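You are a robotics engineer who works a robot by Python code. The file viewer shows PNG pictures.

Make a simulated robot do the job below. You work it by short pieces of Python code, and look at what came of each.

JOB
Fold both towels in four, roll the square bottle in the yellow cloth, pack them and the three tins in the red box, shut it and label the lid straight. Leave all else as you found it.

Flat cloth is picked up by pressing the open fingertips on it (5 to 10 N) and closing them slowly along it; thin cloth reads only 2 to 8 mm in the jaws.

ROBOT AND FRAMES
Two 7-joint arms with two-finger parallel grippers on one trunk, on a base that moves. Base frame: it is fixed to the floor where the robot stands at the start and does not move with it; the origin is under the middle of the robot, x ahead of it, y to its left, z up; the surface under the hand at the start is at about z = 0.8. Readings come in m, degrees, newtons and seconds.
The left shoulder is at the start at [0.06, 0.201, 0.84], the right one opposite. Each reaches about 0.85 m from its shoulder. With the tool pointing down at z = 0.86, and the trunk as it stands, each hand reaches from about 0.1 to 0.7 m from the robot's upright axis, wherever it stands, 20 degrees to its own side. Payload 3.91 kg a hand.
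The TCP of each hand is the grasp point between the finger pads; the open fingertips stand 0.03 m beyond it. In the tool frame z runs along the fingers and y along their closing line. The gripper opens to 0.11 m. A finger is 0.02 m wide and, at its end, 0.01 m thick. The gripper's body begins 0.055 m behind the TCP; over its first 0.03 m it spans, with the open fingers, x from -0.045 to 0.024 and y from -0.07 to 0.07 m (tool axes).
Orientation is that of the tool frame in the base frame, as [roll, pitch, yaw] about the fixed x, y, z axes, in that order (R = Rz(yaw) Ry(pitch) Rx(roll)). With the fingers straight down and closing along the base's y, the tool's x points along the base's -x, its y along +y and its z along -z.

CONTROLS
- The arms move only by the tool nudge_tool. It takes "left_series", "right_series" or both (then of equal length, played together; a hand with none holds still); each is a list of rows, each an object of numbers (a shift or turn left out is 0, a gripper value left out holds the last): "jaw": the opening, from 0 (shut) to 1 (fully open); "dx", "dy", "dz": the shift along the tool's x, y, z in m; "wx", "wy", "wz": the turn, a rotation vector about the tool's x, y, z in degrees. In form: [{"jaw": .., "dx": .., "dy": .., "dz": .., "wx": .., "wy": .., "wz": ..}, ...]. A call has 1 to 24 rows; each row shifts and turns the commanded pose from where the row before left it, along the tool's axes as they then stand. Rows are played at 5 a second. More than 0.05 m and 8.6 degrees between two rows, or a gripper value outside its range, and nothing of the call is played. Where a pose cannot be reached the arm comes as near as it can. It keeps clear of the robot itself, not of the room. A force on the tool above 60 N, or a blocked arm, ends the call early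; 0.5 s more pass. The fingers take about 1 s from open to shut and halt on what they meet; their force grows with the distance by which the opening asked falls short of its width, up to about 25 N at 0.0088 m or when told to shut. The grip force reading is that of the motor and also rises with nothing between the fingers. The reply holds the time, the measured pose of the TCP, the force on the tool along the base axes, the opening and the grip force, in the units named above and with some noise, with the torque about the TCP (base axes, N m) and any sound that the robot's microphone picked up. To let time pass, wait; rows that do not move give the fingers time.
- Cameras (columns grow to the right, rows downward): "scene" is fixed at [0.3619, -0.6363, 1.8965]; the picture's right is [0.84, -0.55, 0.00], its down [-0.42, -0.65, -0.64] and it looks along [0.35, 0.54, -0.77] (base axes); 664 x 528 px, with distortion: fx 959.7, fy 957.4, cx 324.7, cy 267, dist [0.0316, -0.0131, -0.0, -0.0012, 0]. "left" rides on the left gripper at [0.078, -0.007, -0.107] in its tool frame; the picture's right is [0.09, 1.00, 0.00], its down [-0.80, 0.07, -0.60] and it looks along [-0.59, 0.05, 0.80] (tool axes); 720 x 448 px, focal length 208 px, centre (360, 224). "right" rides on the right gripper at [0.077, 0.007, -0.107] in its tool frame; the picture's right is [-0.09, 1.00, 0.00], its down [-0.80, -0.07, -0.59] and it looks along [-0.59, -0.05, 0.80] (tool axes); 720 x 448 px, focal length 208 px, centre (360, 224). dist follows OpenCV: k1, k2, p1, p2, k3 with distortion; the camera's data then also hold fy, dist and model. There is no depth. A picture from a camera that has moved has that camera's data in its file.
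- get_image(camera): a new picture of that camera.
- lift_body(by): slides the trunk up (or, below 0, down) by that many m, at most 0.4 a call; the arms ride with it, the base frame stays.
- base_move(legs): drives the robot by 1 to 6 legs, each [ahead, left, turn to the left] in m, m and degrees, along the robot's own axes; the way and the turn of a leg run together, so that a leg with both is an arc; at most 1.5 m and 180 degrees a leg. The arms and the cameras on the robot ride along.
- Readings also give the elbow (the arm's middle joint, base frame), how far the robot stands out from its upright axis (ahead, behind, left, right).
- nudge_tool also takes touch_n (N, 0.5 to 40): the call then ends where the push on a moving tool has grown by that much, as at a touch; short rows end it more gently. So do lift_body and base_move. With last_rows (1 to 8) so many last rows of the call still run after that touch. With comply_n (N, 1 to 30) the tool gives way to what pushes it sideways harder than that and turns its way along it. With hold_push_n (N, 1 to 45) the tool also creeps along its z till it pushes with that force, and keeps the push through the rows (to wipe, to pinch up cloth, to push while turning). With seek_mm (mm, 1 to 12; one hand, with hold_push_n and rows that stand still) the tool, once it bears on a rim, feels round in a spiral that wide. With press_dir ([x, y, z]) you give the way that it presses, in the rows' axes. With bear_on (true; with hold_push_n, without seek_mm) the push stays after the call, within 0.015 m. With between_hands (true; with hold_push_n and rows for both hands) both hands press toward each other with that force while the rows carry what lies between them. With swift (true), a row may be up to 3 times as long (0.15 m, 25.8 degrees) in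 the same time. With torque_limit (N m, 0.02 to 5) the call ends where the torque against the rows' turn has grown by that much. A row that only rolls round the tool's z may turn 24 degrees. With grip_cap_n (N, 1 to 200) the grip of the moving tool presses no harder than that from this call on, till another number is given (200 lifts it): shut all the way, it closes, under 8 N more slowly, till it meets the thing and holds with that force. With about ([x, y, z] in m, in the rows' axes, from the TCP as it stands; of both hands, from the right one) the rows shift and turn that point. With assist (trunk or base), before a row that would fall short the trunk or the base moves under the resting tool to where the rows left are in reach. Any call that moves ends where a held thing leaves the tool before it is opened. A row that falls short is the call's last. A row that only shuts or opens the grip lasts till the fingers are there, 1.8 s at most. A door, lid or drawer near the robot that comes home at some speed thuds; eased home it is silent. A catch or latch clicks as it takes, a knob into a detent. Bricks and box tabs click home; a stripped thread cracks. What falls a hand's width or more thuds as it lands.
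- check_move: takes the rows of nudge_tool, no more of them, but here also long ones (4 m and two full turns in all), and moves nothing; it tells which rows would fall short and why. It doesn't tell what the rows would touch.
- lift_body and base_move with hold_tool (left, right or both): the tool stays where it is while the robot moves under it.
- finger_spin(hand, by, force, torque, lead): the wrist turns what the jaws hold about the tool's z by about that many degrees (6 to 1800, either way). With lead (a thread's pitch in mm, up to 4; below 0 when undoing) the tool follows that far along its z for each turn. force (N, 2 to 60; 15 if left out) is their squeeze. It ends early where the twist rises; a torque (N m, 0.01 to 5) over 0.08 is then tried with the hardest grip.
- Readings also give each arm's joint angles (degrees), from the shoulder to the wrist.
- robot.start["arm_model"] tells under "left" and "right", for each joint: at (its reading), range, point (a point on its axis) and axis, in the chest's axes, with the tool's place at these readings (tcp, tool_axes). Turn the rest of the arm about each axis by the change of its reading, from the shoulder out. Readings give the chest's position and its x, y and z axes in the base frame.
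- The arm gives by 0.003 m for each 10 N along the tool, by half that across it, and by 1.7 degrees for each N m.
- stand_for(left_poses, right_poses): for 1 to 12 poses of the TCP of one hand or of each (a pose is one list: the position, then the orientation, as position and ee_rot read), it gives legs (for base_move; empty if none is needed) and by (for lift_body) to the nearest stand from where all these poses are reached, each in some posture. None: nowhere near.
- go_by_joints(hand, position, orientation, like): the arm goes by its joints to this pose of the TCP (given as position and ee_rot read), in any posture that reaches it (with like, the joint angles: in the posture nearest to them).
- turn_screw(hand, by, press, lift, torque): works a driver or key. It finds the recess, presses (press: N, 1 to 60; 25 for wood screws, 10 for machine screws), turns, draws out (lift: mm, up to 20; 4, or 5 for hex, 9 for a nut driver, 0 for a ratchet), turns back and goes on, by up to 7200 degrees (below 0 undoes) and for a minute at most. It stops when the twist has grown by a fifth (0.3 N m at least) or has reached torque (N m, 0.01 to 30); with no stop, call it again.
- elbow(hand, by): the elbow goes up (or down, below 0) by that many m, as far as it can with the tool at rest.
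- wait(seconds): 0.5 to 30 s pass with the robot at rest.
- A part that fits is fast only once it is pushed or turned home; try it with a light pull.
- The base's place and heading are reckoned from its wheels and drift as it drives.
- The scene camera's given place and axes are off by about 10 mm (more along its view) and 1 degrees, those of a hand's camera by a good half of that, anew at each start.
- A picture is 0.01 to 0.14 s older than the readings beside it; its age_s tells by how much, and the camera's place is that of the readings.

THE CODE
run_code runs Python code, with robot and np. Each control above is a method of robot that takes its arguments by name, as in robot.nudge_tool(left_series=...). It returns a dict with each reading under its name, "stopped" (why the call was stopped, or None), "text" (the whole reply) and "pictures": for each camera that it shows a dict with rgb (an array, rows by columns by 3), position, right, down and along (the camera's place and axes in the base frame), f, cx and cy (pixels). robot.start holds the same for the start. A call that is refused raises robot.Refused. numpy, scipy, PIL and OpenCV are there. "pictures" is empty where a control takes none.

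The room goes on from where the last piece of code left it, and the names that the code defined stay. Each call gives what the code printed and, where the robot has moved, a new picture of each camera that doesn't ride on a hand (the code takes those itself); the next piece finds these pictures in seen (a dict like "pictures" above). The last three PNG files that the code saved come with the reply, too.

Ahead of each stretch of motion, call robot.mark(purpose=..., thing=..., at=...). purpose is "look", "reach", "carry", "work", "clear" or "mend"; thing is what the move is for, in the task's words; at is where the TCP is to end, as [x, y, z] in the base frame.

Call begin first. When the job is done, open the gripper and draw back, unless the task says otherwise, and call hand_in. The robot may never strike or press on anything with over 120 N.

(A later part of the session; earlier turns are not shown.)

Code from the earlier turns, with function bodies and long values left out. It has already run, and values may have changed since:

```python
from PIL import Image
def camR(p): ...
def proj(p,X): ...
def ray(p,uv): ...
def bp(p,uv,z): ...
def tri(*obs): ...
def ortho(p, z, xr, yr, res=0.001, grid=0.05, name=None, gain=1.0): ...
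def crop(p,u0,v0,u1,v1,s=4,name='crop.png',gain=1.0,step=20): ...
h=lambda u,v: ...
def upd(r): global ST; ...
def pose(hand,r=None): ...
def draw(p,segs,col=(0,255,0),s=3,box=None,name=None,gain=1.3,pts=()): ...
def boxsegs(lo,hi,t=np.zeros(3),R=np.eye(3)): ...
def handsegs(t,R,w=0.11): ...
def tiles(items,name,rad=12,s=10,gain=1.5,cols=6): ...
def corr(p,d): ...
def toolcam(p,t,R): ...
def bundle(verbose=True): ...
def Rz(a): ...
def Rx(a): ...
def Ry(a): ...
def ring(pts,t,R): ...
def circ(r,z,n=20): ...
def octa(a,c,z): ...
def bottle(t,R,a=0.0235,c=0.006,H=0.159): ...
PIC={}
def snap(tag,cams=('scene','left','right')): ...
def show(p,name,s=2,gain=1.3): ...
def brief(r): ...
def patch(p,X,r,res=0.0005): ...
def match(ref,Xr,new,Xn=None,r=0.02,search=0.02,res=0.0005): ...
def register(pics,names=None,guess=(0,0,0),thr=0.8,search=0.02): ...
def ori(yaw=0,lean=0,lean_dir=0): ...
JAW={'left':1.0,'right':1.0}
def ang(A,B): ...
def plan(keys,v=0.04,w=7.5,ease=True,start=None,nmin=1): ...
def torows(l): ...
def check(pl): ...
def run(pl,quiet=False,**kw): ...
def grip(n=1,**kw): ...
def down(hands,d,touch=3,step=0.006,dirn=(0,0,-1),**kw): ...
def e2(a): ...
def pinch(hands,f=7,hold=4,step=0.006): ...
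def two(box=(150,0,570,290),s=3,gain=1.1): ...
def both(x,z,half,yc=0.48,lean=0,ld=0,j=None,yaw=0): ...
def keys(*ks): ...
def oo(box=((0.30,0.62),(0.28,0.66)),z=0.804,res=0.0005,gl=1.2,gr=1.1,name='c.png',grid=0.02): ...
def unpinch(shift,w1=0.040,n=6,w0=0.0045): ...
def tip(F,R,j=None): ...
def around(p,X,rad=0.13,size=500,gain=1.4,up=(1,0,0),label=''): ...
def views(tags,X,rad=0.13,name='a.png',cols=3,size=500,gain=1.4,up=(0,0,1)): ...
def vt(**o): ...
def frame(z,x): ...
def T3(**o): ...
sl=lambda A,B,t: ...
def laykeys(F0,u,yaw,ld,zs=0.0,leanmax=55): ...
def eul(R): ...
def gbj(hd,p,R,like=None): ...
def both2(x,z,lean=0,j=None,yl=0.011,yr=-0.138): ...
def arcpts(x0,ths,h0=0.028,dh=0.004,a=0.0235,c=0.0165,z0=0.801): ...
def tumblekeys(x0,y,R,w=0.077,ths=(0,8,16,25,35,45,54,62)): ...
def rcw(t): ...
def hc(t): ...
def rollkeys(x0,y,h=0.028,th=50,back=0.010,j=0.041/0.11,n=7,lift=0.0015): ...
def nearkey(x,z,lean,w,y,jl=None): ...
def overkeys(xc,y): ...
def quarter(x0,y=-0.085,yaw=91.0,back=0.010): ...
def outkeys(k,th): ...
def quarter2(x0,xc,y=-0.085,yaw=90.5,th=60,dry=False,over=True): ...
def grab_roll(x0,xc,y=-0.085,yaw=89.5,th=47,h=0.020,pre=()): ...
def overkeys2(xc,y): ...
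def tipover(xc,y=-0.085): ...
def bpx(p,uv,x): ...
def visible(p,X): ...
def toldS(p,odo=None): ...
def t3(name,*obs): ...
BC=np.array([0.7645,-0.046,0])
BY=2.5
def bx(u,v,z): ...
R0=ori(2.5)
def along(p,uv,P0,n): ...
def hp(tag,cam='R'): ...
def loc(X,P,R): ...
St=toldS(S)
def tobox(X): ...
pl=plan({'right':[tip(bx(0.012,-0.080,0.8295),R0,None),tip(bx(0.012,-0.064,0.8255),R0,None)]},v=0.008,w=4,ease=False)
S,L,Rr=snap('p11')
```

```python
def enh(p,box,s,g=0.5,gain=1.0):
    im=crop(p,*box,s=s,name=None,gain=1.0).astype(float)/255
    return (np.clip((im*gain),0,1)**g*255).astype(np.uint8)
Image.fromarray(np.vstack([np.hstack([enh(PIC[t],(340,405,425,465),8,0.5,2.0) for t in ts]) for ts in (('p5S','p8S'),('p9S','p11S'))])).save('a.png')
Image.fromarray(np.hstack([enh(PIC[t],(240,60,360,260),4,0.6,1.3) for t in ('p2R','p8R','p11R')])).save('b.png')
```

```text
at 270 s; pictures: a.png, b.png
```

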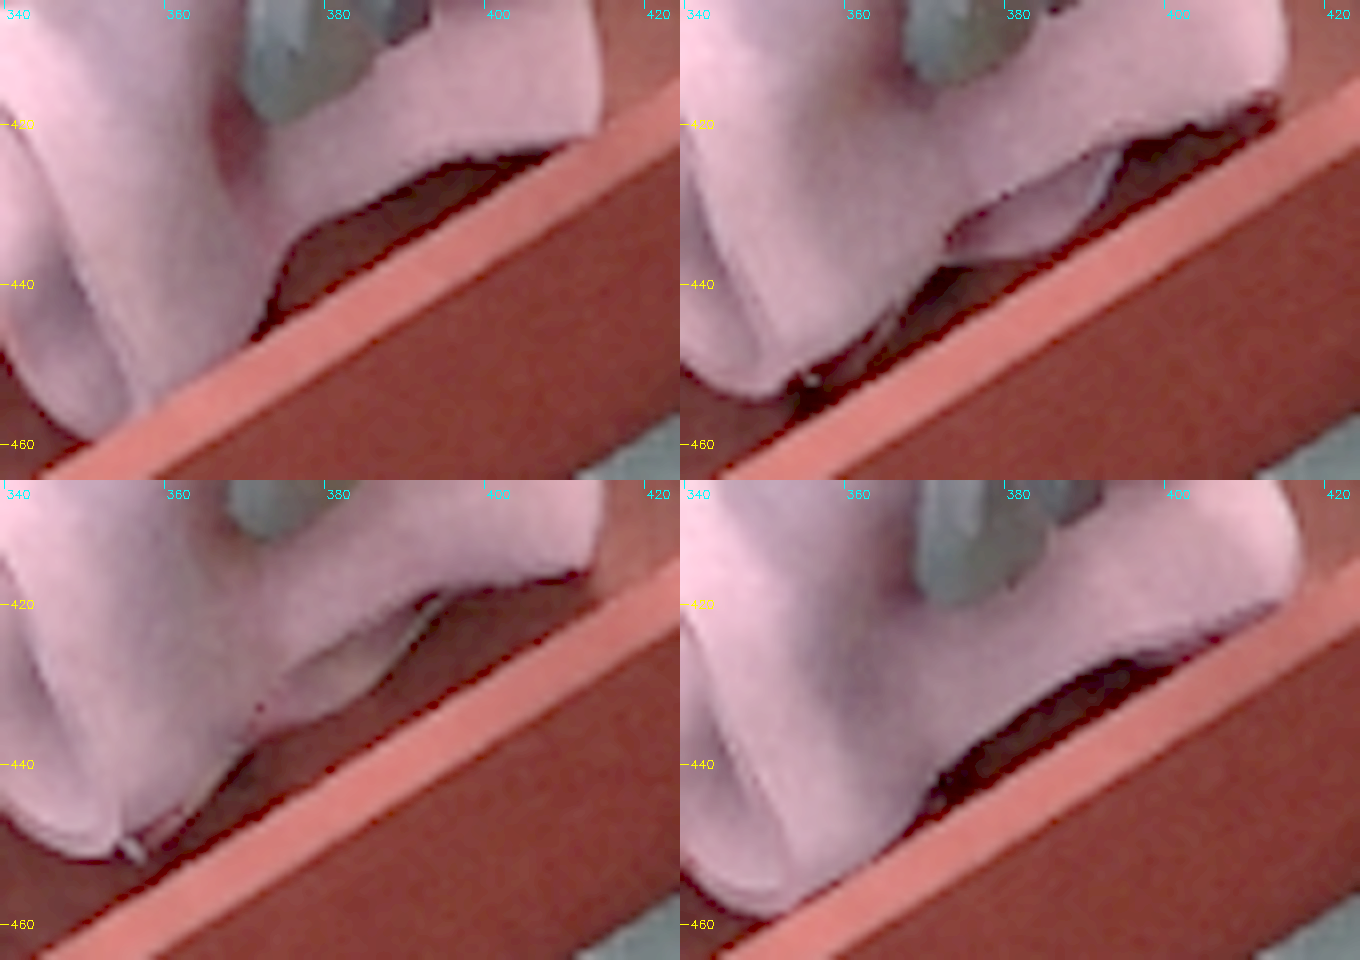

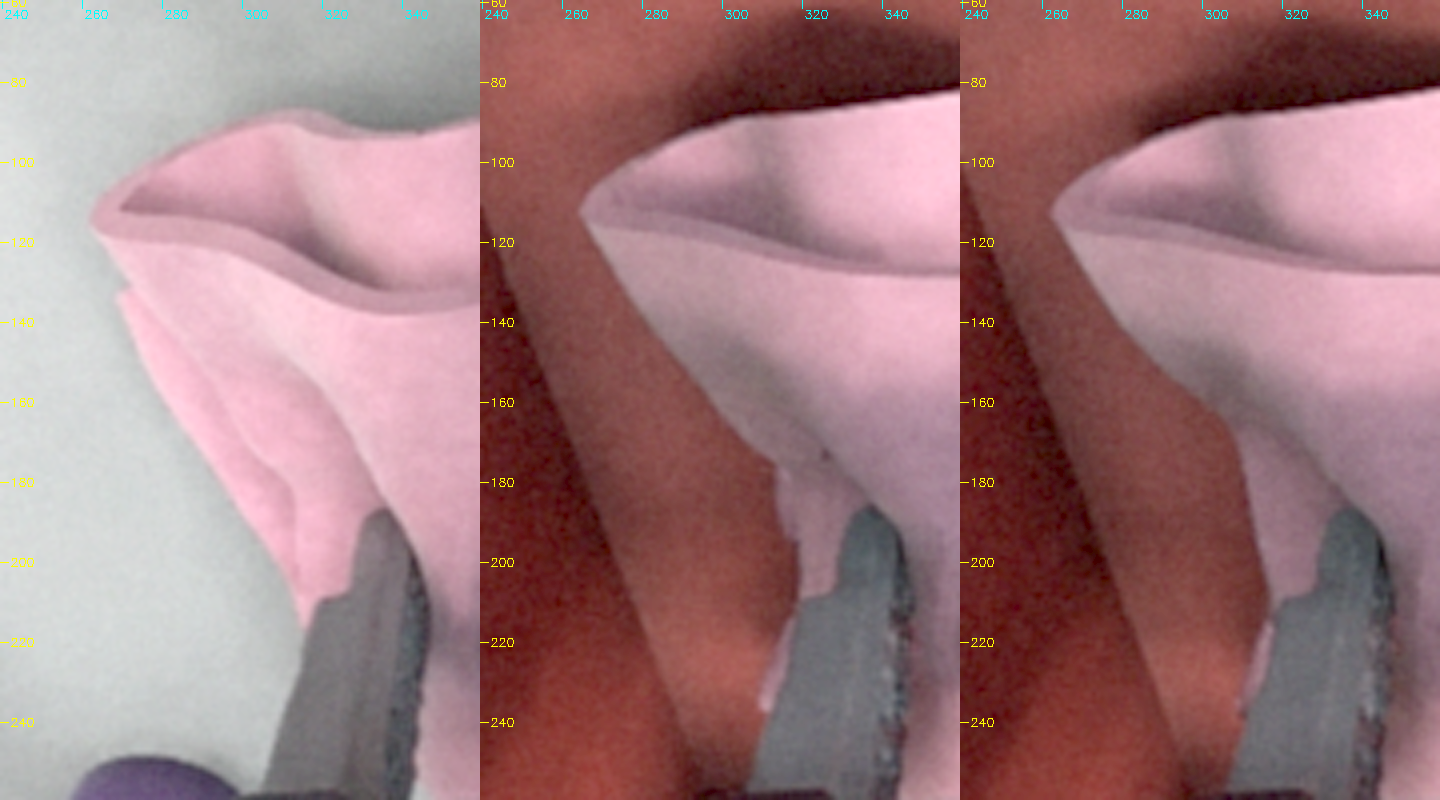

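```python
def spread(hd,w1,f=6,w0=0.018,step=0.004,hold=2,dy=0.0):
    ws=list(np.arange(w0,w1+1e-6,step)); n=len(ws)
    rows=[{'jaw':JAW[hd]} for _ in range(hold)]+[{'jaw':float(w/0.11),'dy':float(dy/n) if dy else 0.00005} for w in ws]+[{'jaw':float(ws[-1]/0.11)}]
    r=upd(robot.nudge_tool(**{hd+'_series':rows},hold_push_n=f)); JAW[hd]=ws[-1]/0.11; brief(r); return r
robot.mark(purpose='work',thing='pink towel',at=list(bx(0.012,-0.064,0.848).round(3)))
r=spread('right',0.074,f=6)
S,L,Rr=snap('p12')
crop(Rr,200,30,520,280,s=4,name='b.png',gain=1.4); crop(S,280,350,450,480,s=7,name='s.png',gain=2.2)
```

```text
t 280.0 stopped: None
  left [0.4242 0.4774 0.9555] [-179.8    0.2   87. ] F [0.  0.2 0.1] w 0.0863 g 0.0 q [  16   11  -20  132  -27   29 -105]
  right [ 0.7784 -0.1084  0.8479] [-179.7   -0.2 -177.7] F [-0.6 -1.6  5.1] w 0.0736 g 0.0 q [ -1  70 -12  57 -11  53   1]
   right joints allow a turn about the tool's z of: [200.0, -190.0] | trunk travel left (down, up): [-0.573, 0.017] | robot x, y, heading: [0.1518, 0.116, -0.4] | chest position: [0.1537, 0.116, 1.1288]
at 280 s; pictures: scene, b.png, s.png
```

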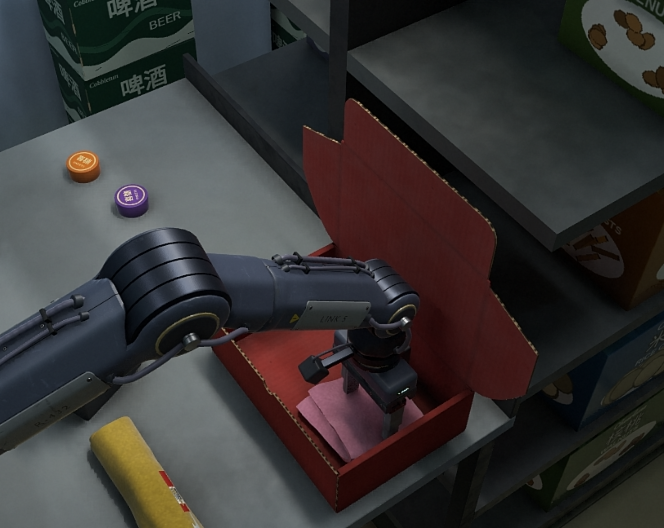

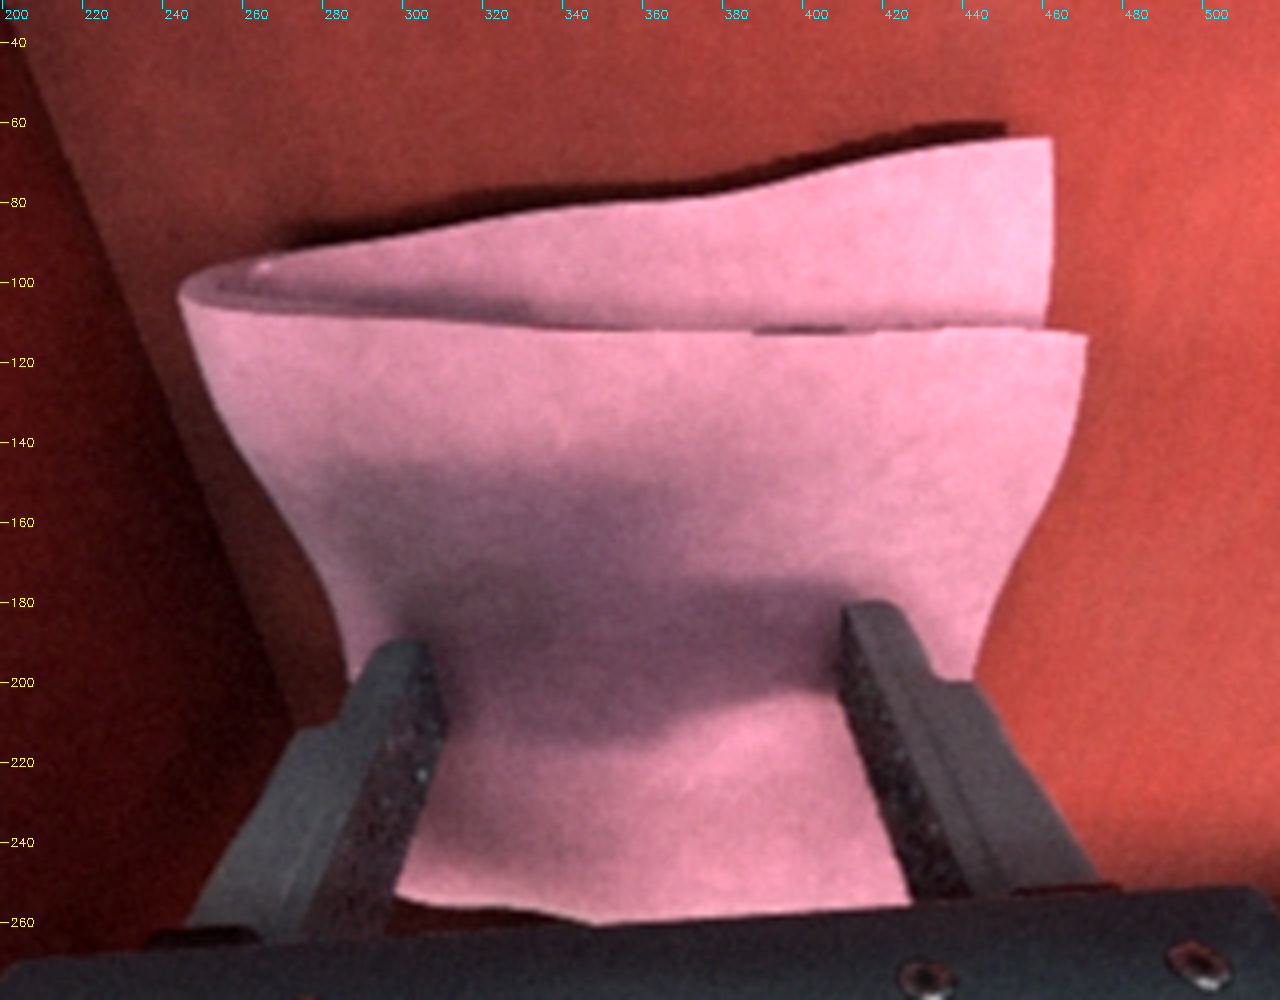

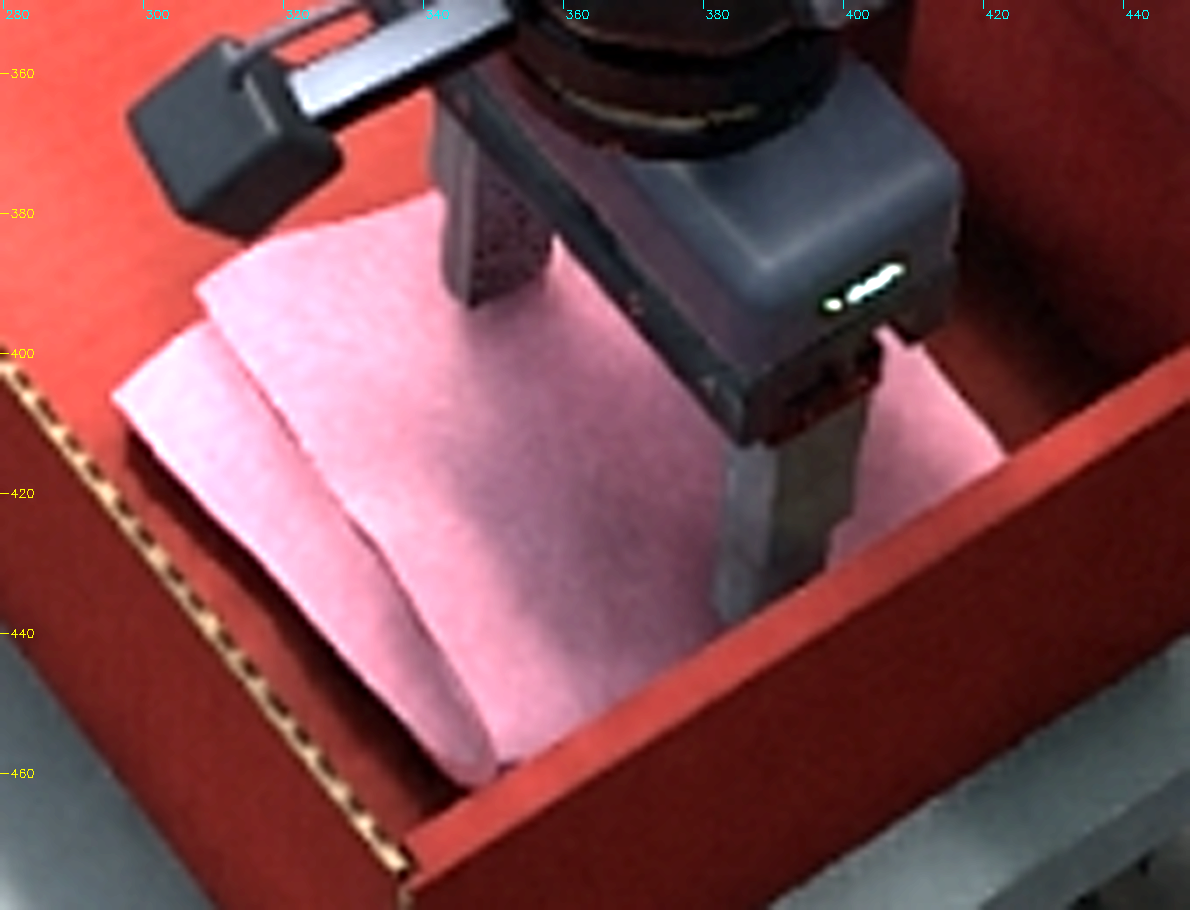

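```python
robot.mark(purpose='clear',thing='pink towel',at=list(bx(0.0,-0.066,0.945).round(3)))
pl=plan({'right':[(bx(0.012,-0.063,0.875),R0,None),(bx(-0.005,-0.066,0.945),ori(10),None)]},v=0.03)
r=run(pl)
S,L,Rr=snap('p13')
crop(Rr,220,30,520,280,s=4,name='b.png',gain=1.5)
ortho(Rr,0.816,(0.66,0.88),(-0.21,0.0),0.0003,0.02,name='a.png',gain=1.5); None
```

```text
t 281.6 stopped: None
  left [0.4244 0.4775 0.9555] [-179.8    0.2   87. ] F [0.  0.2 0. ] w 0.0863 g 0.1 q [  16   11  -20  132  -27   29 -105]
  right [ 0.7622 -0.1115  0.943 ] [ 179.8    0.1 -170.1] F [-0.4  0.   0.1] w 0.0742 g 0.1 q [ -4  57 -11  65 -13  59  -6]
   right joints allow a turn about the tool's z of: [210.0, -180.0] | trunk travel left (down, up): [-0.573, 0.017] | robot x, y, heading: [0.1518, 0.116, -0.4] | chest position: [0.154, 0.116, 1.1287]
  miss right [-0.2  0.7 -2. ] 0.2
at 282 s; pictures: scene, b.png, a.png
```

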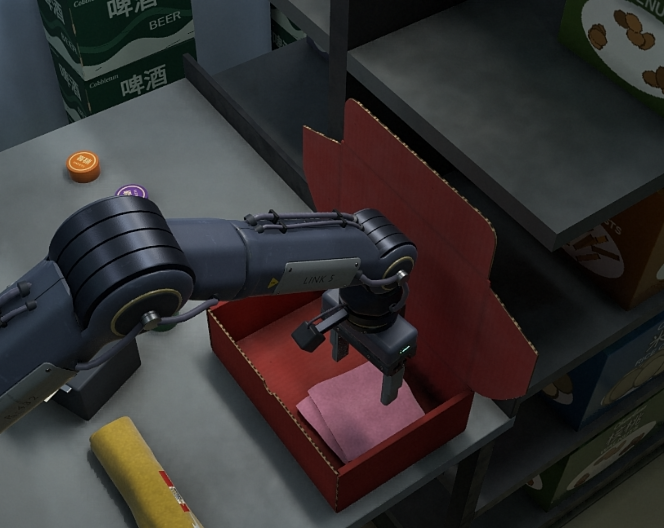

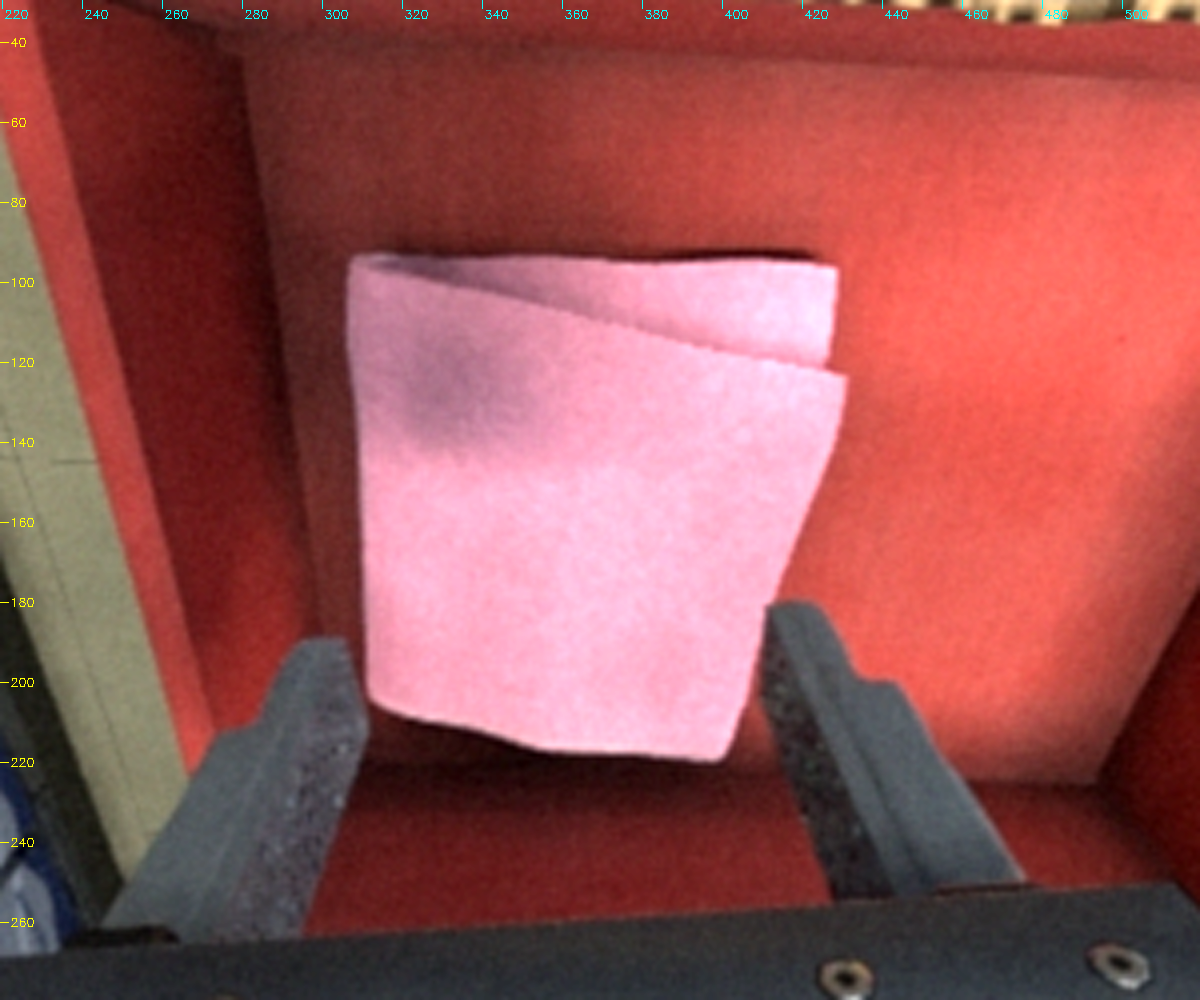

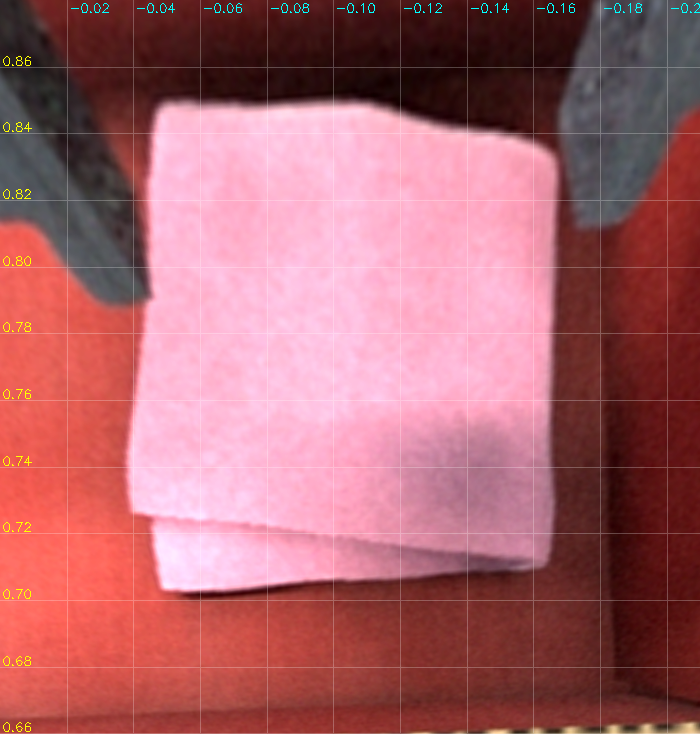

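```python
robot.mark(purpose='reach',thing='teal towel',at=[0.408,0.478,0.846])
kr=[((0.66,-0.10,0.965),ori(45),0.66),((0.497,-0.087,0.93),ori(91),0.66)]
kl=[((0.412,0.478,0.915),ori(-94.5),0.7),((0.408,0.478,0.851),ori(-95),0.072/0.11)]
pl=plan({'left':kl,'right':kr},v=0.035)
r=check(pl)
if 'every row' in r['text']:
    r=run(pl)
    if not r['stopped']: r=pinch(['left'],f=8,hold=4,step=0.007)
    S,L,Rr=snap('p14')
    crop(L,200,0,520,290,s=3,name='a.png',gain=1.4); crop(Rr,200,0,520,290,s=3,name='b.png',gain=1.2)
```

```text
12 rows; check: every row is in reach
t 284.7 stopped: None
  left [0.4086 0.4779 0.851 ] [179.8  -0.4  85. ] F [0.2 0.4 0.5] w 0.0703 g 0.0 q [  20   34  -26  133  -32    2 -103]
  right [ 0.4974 -0.0875  0.93  ] [-179.9   -0.1  -89. ] F [-0.1  0.1  0.5] w 0.0742 g 0.2 q [ -2  29  -2 128 -42  29 -53]
   left joints allow a turn about the tool's z of: [110.0, -360.0] | right joints allow a turn about the tool's z of: [320.0, -140.0] | trunk travel left (down, up): [-0.573, 0.017] | robot x, y, heading: [0.1518, 0.116, -0.4] | chest position: [0.1535, 0.1159, 1.1287]
  miss left [ 0.6 -0.1  0. ] 0.4
  miss right [ 0.4 -0.5  0. ] 0.1
t 290.3 stopped: None
  left [0.4081 0.4777 0.8445] [179.6  -0.2  85.3] F [1.4 0.7 8.4] w 0.0197 g 23.9 q [  21   36  -25  132  -32    1 -102]
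  right [ 0.497  -0.088   0.9303] [-179.9   -0.1  -89. ] F [-0.1  0.2  0.2] w 0.0742 g 0.1 q [ -2  29  -2 128 -42  29 -53]
   left joints allow a turn about the tool's z of: [200.0, -360.0] | trunk travel left (down, up): [-0.573, 0.017] | robot x, y, heading: [0.1518, 0.116, -0.4] | chest position: [0.1533, 0.1156, 1.1288]
at 290 s; pictures: scene, a.png, b.png
```

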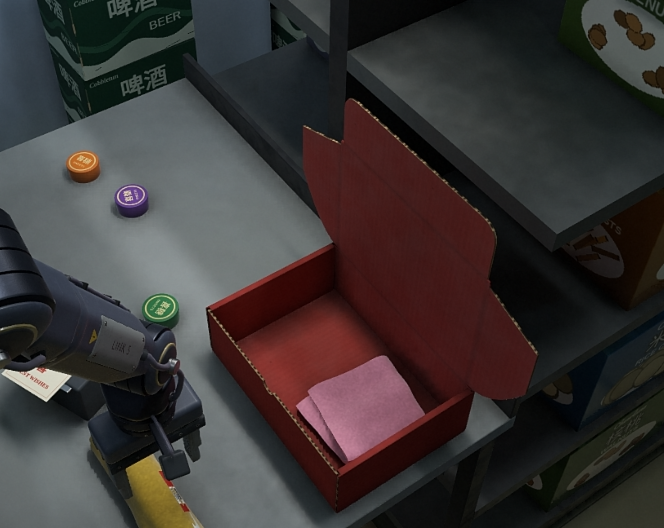

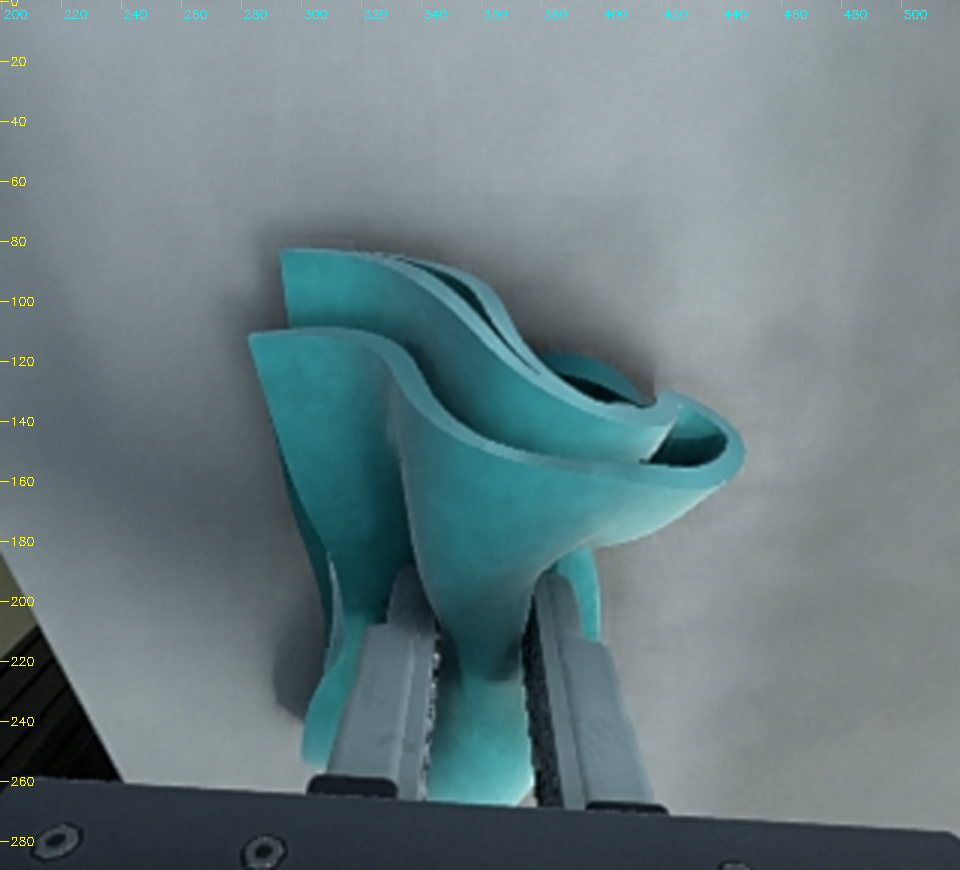

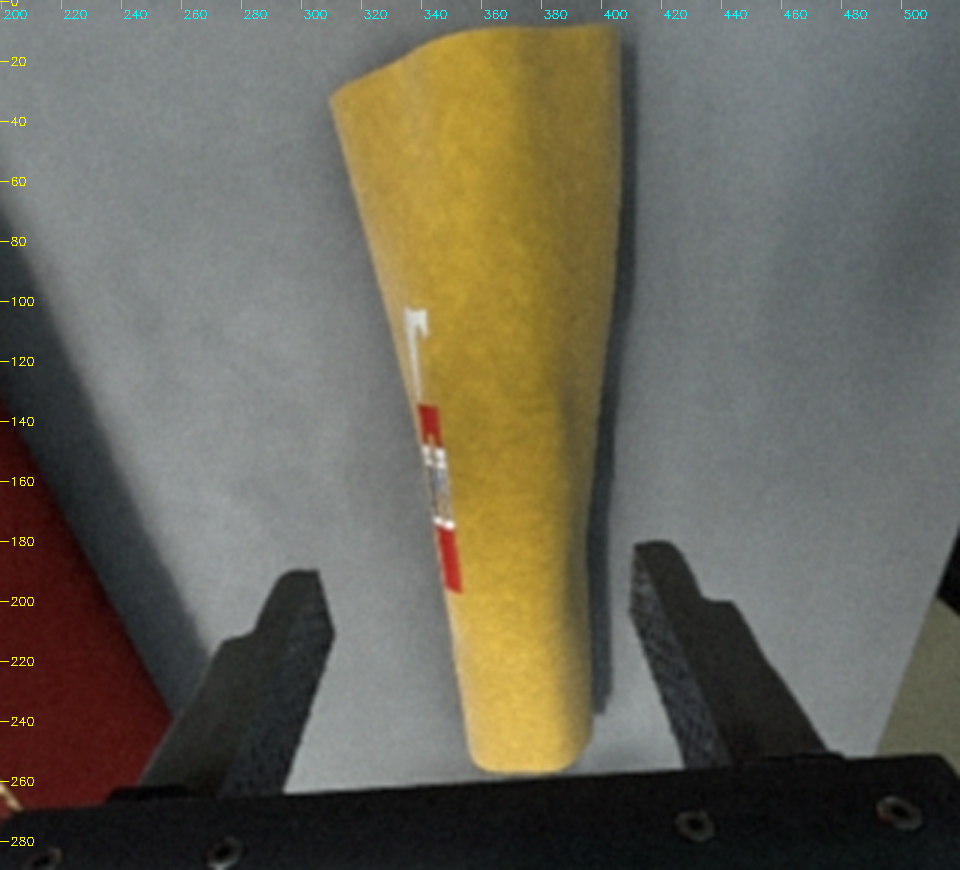

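```python
robot.mark(purpose='carry',thing='teal towel',at=list(bx(0.012,0.072,0.85).round(3)))
pl=plan({'left':[((0.410,0.477,0.89),ori(-95),None),((0.44,0.46,0.95),ori(-85),None)]},v=0.022)
r=check(pl)
r=run(pl)
S,L,Rr=snap('p15')
crop(L,200,0,520,290,s=3,name='a.png',gain=1.4); crop(S,0,150,120,330,s=5,name='s.png',gain=1.5)
```

```text
7 rows; check: every row is in reach
t 292.2 stopped: None
  left [0.44   0.4603 0.9472] [180.    0.1  94.4] F [ 0.6  0.1 -0.4] w 0.0185 g 20.7 q [ 11  15 -21 131 -27  27 -92]
  right [ 0.4971 -0.0877  0.9304] [180.   -0.1 -89. ] F [-0.3  0.2  0.2] w 0.0742 g 0.0 q [ -2  29  -2 128 -42  29 -53]
   left joints allow a turn about the tool's z of: [90.0, -350.0] | trunk travel left (down, up): [-0.573, 0.017] | robot x, y, heading: [0.1518, 0.116, -0.4] | chest position: [0.1533, 0.1159, 1.1287]
  miss left [ 0.   0.3 -2.8] 0.6
at 292 s; pictures: scene, a.png, s.png
```

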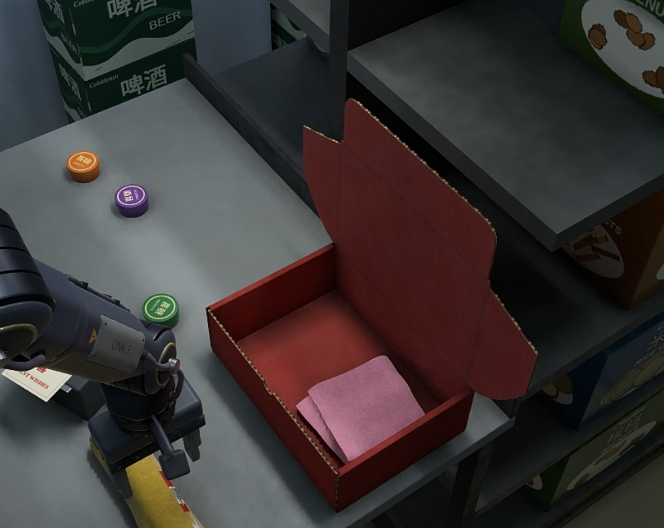

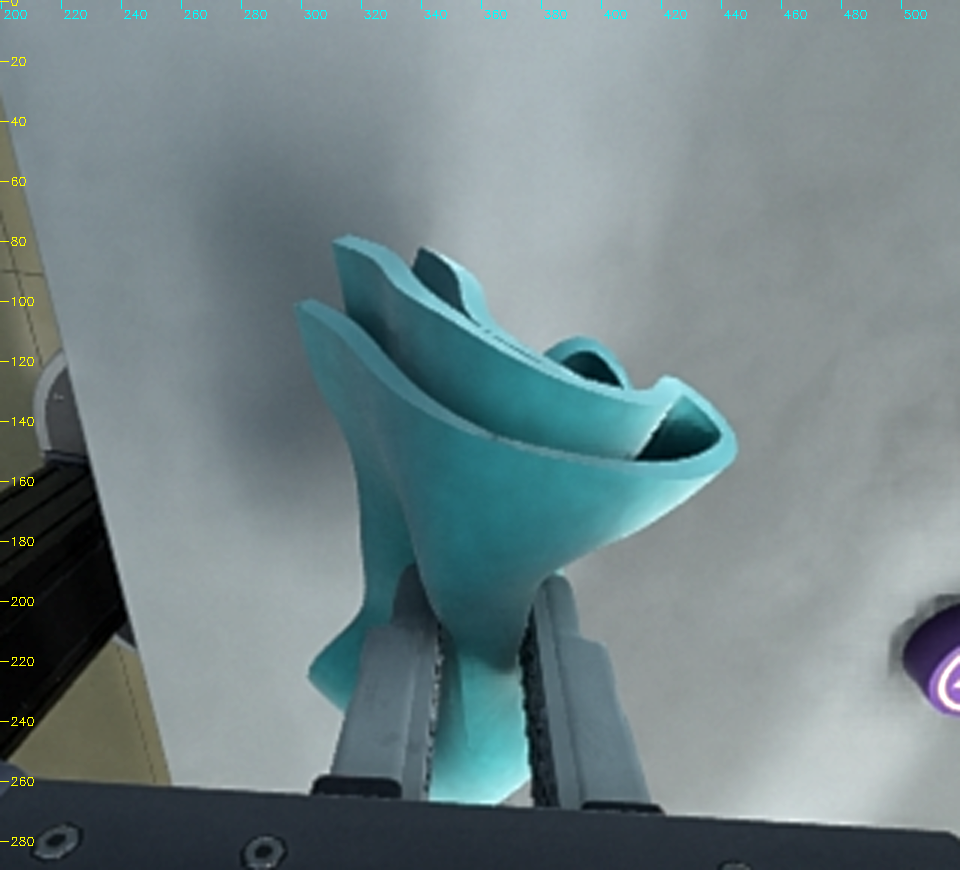

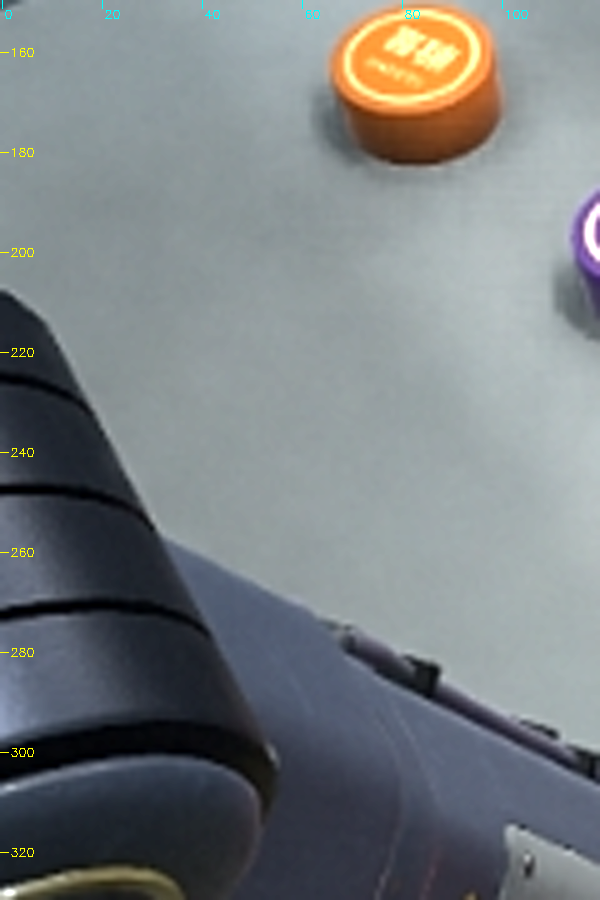

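```python
kl=[((0.57,0.33,1.0),ori(-52),None),((0.715,0.11,1.005),ori(-10),None),(bx(0.012,0.052,0.96),R0,None),(bx(0.012,0.048,0.905),R0,None)]
pl=plan({'left':kl},v=0.04)
r=check(pl)
if 'every row' in r['text']:
    r=run(pl)
    S,L,Rr=snap('p16')
    crop(L,200,0,560,290,s=3,name='a.png',gain=1.5); crop(S,220,250,400,420,s=6,name='s.png',gain=2.0)
```

```text
17 rows; check: every row is in reach
t 296.8 stopped: None
  left [0.7766 0.0048 0.903 ] [ 179.6   -0.2 -177.3] F [ 0.1  0.4 -0.7] w 0.0179 g 19.5 q [-30  94 -20  16   3  80  31]
  right [ 0.4971 -0.0889  0.9301] [-179.9   -0.1  -89. ] F [-0.2  0.2  0.4] w 0.0742 g 0.1 q [ -2  29  -2 128 -42  29 -53]
   left joints allow a turn about the tool's z of: [200.0, -140.0] | trunk travel left (down, up): [-0.573, 0.017] | robot x, y, heading: [0.1518, 0.116, -0.4] | chest position: [0.1543, 0.1145, 1.1281]
  miss left [ 2.2  2.3 -2. ] 0.5
at 297 s; pictures: scene, a.png, s.png
```

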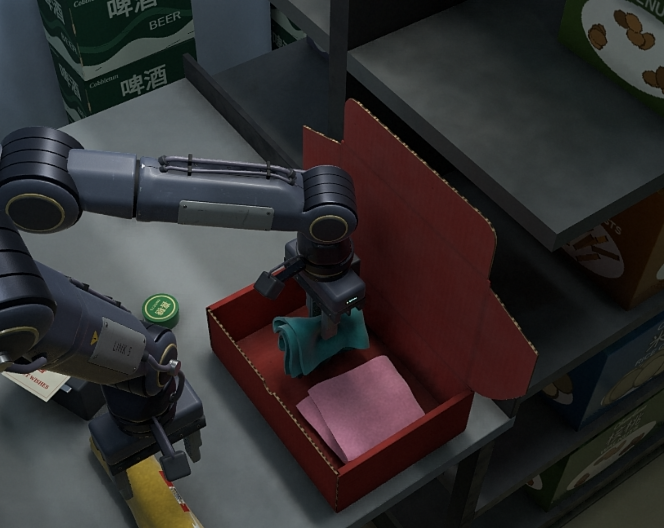

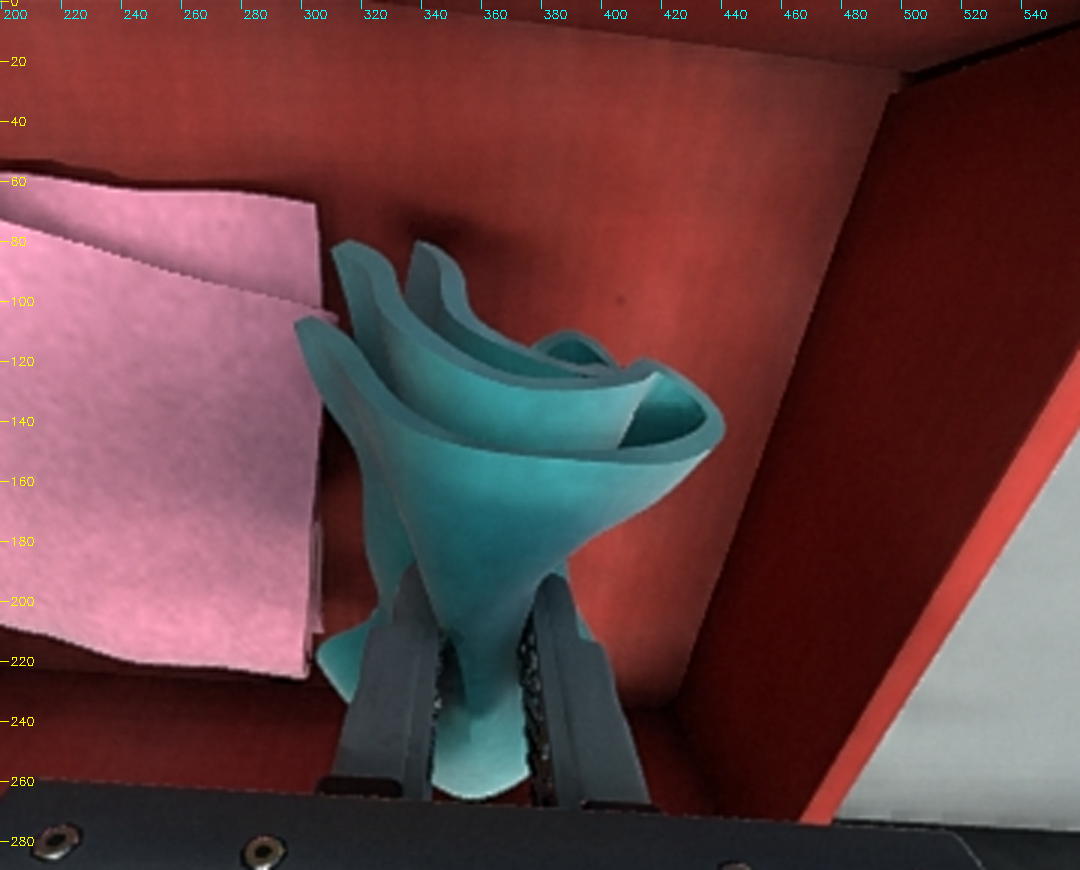

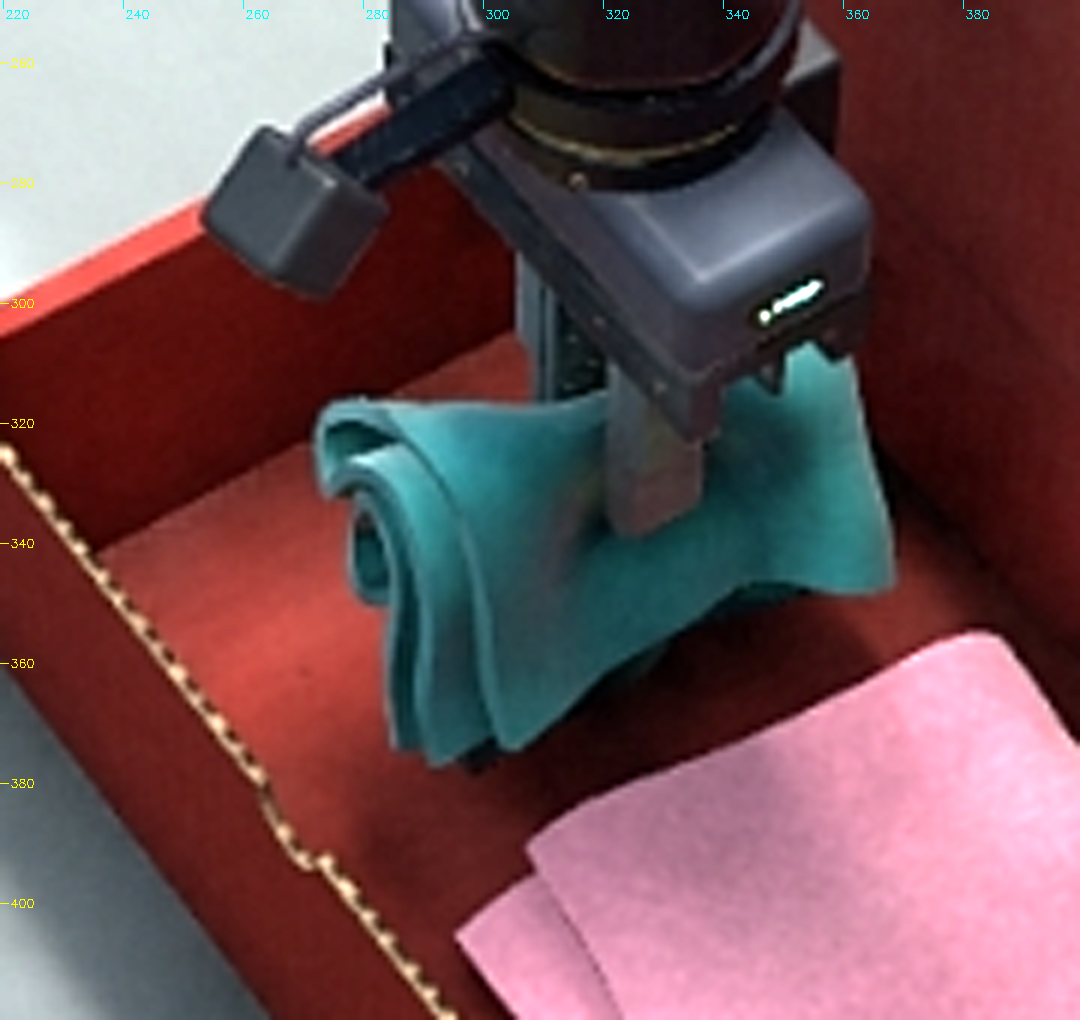

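```python
St=toldS(S); P,R=pose('left')
for n,ul,us in [('H1',(298,107),(304,374.5)),('H2',(311,82),(291.5,377)),('H3',(338,80),(285,374)),('Flow',(390,110.5),(281,350)),('Fup',(415,120),(275,332)),('Hback',(305,218),(368,348))]:
    X,e=tri((L,np.array(ul,float)),(St,np.array(us,float))); print(n,loc(X,P,R),np.round(e,1).tolist())
for yy in (0,-0.008,-0.016): print('H4',yy,loc(along(St,(298,378.5),P+R[:,1]*yy,R[:,1]),P,R),loc(along(St,(328,361),P+R[:,1]*yy,R[:,1]),P,R))
```

```text
H1 [ 0.0561 -0.0444  0.0438] [[0.5, -2.3], [0.9, -0.4]]
H2 [ 0.0696 -0.0363  0.0482] [[1.0, -2.9], [1.2, -0.3]]
H3 [ 0.0708 -0.0214  0.059 ] [[0.6, -1.4], [0.6, -0.1]]
Flow [0.0552 0.0139 0.0589] [[-0.6, 0.9], [-0.5, 0.1]]
Fup [0.0556 0.0255 0.031 ] [[-0.1, 0.1], [-0.1, 0.0]]
Hback [-0.0413 -0.0505  0.0591] [[0.3, 1.2], [-0.5, 0.8]]
H4 0 [0.0368 0.     0.1261] [-0.0143  0.      0.1261]
H4 -0.008 [ 0.0422 -0.008   0.1114] [-0.0082 -0.008   0.1113]
H4 -0.016 [ 0.0476 -0.016   0.0967] [-0.0021 -0.016   0.0966]
at 297 s; pictures: none, as the robot has not moved
```

```python
pl=plan({'left':[tip(bx(0.012,0.054,0.864),R0,None),tip(bx(0.012,0.075,0.851),R0,None),tip(bx(0.012,0.088,0.843),R0,None),tip(bx(0.012,0.084,0.837),R0,None),tip(bx(0.012,0.071,0.8275),R0,None)]},v=0.008,ease=False)
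r=check(pl)
if 'every row' in r['text']:
    r=run(pl)
    S,L,Rr=snap('p17')
    crop(L,200,0,560,290,s=3,name='a.png',gain=1.5); crop(S,220,250,400,420,s=6,name='s.png',gain=2.0)
```

```text
10 rows; check: every row is in reach
t 300.2 stopped: None
  left [0.7738 0.0251 0.8574] [-179.9   -0.2 -177.1] F [0.1 1.  0.8] w 0.0179 g 19.0 q [-28  93 -20  26   3  71  30]
  right [ 0.4971 -0.0889  0.9301] [180.   -0.1 -89. ] F [-0.2  0.1  0.3] w 0.0742 g 0.1 q [ -2  29  -2 128 -42  29 -53]
   left joints allow a turn about the tool's z of: [210.0, -150.0] | trunk travel left (down, up): [-0.573, 0.017] | robot x, y, heading: [0.1518, 0.116, -0.4] | chest position: [0.1543, 0.1146, 1.1281]
  miss left [ 0.4 -0.4 -0.1] 0.5
at 300 s; pictures: scene, a.png, s.png
```

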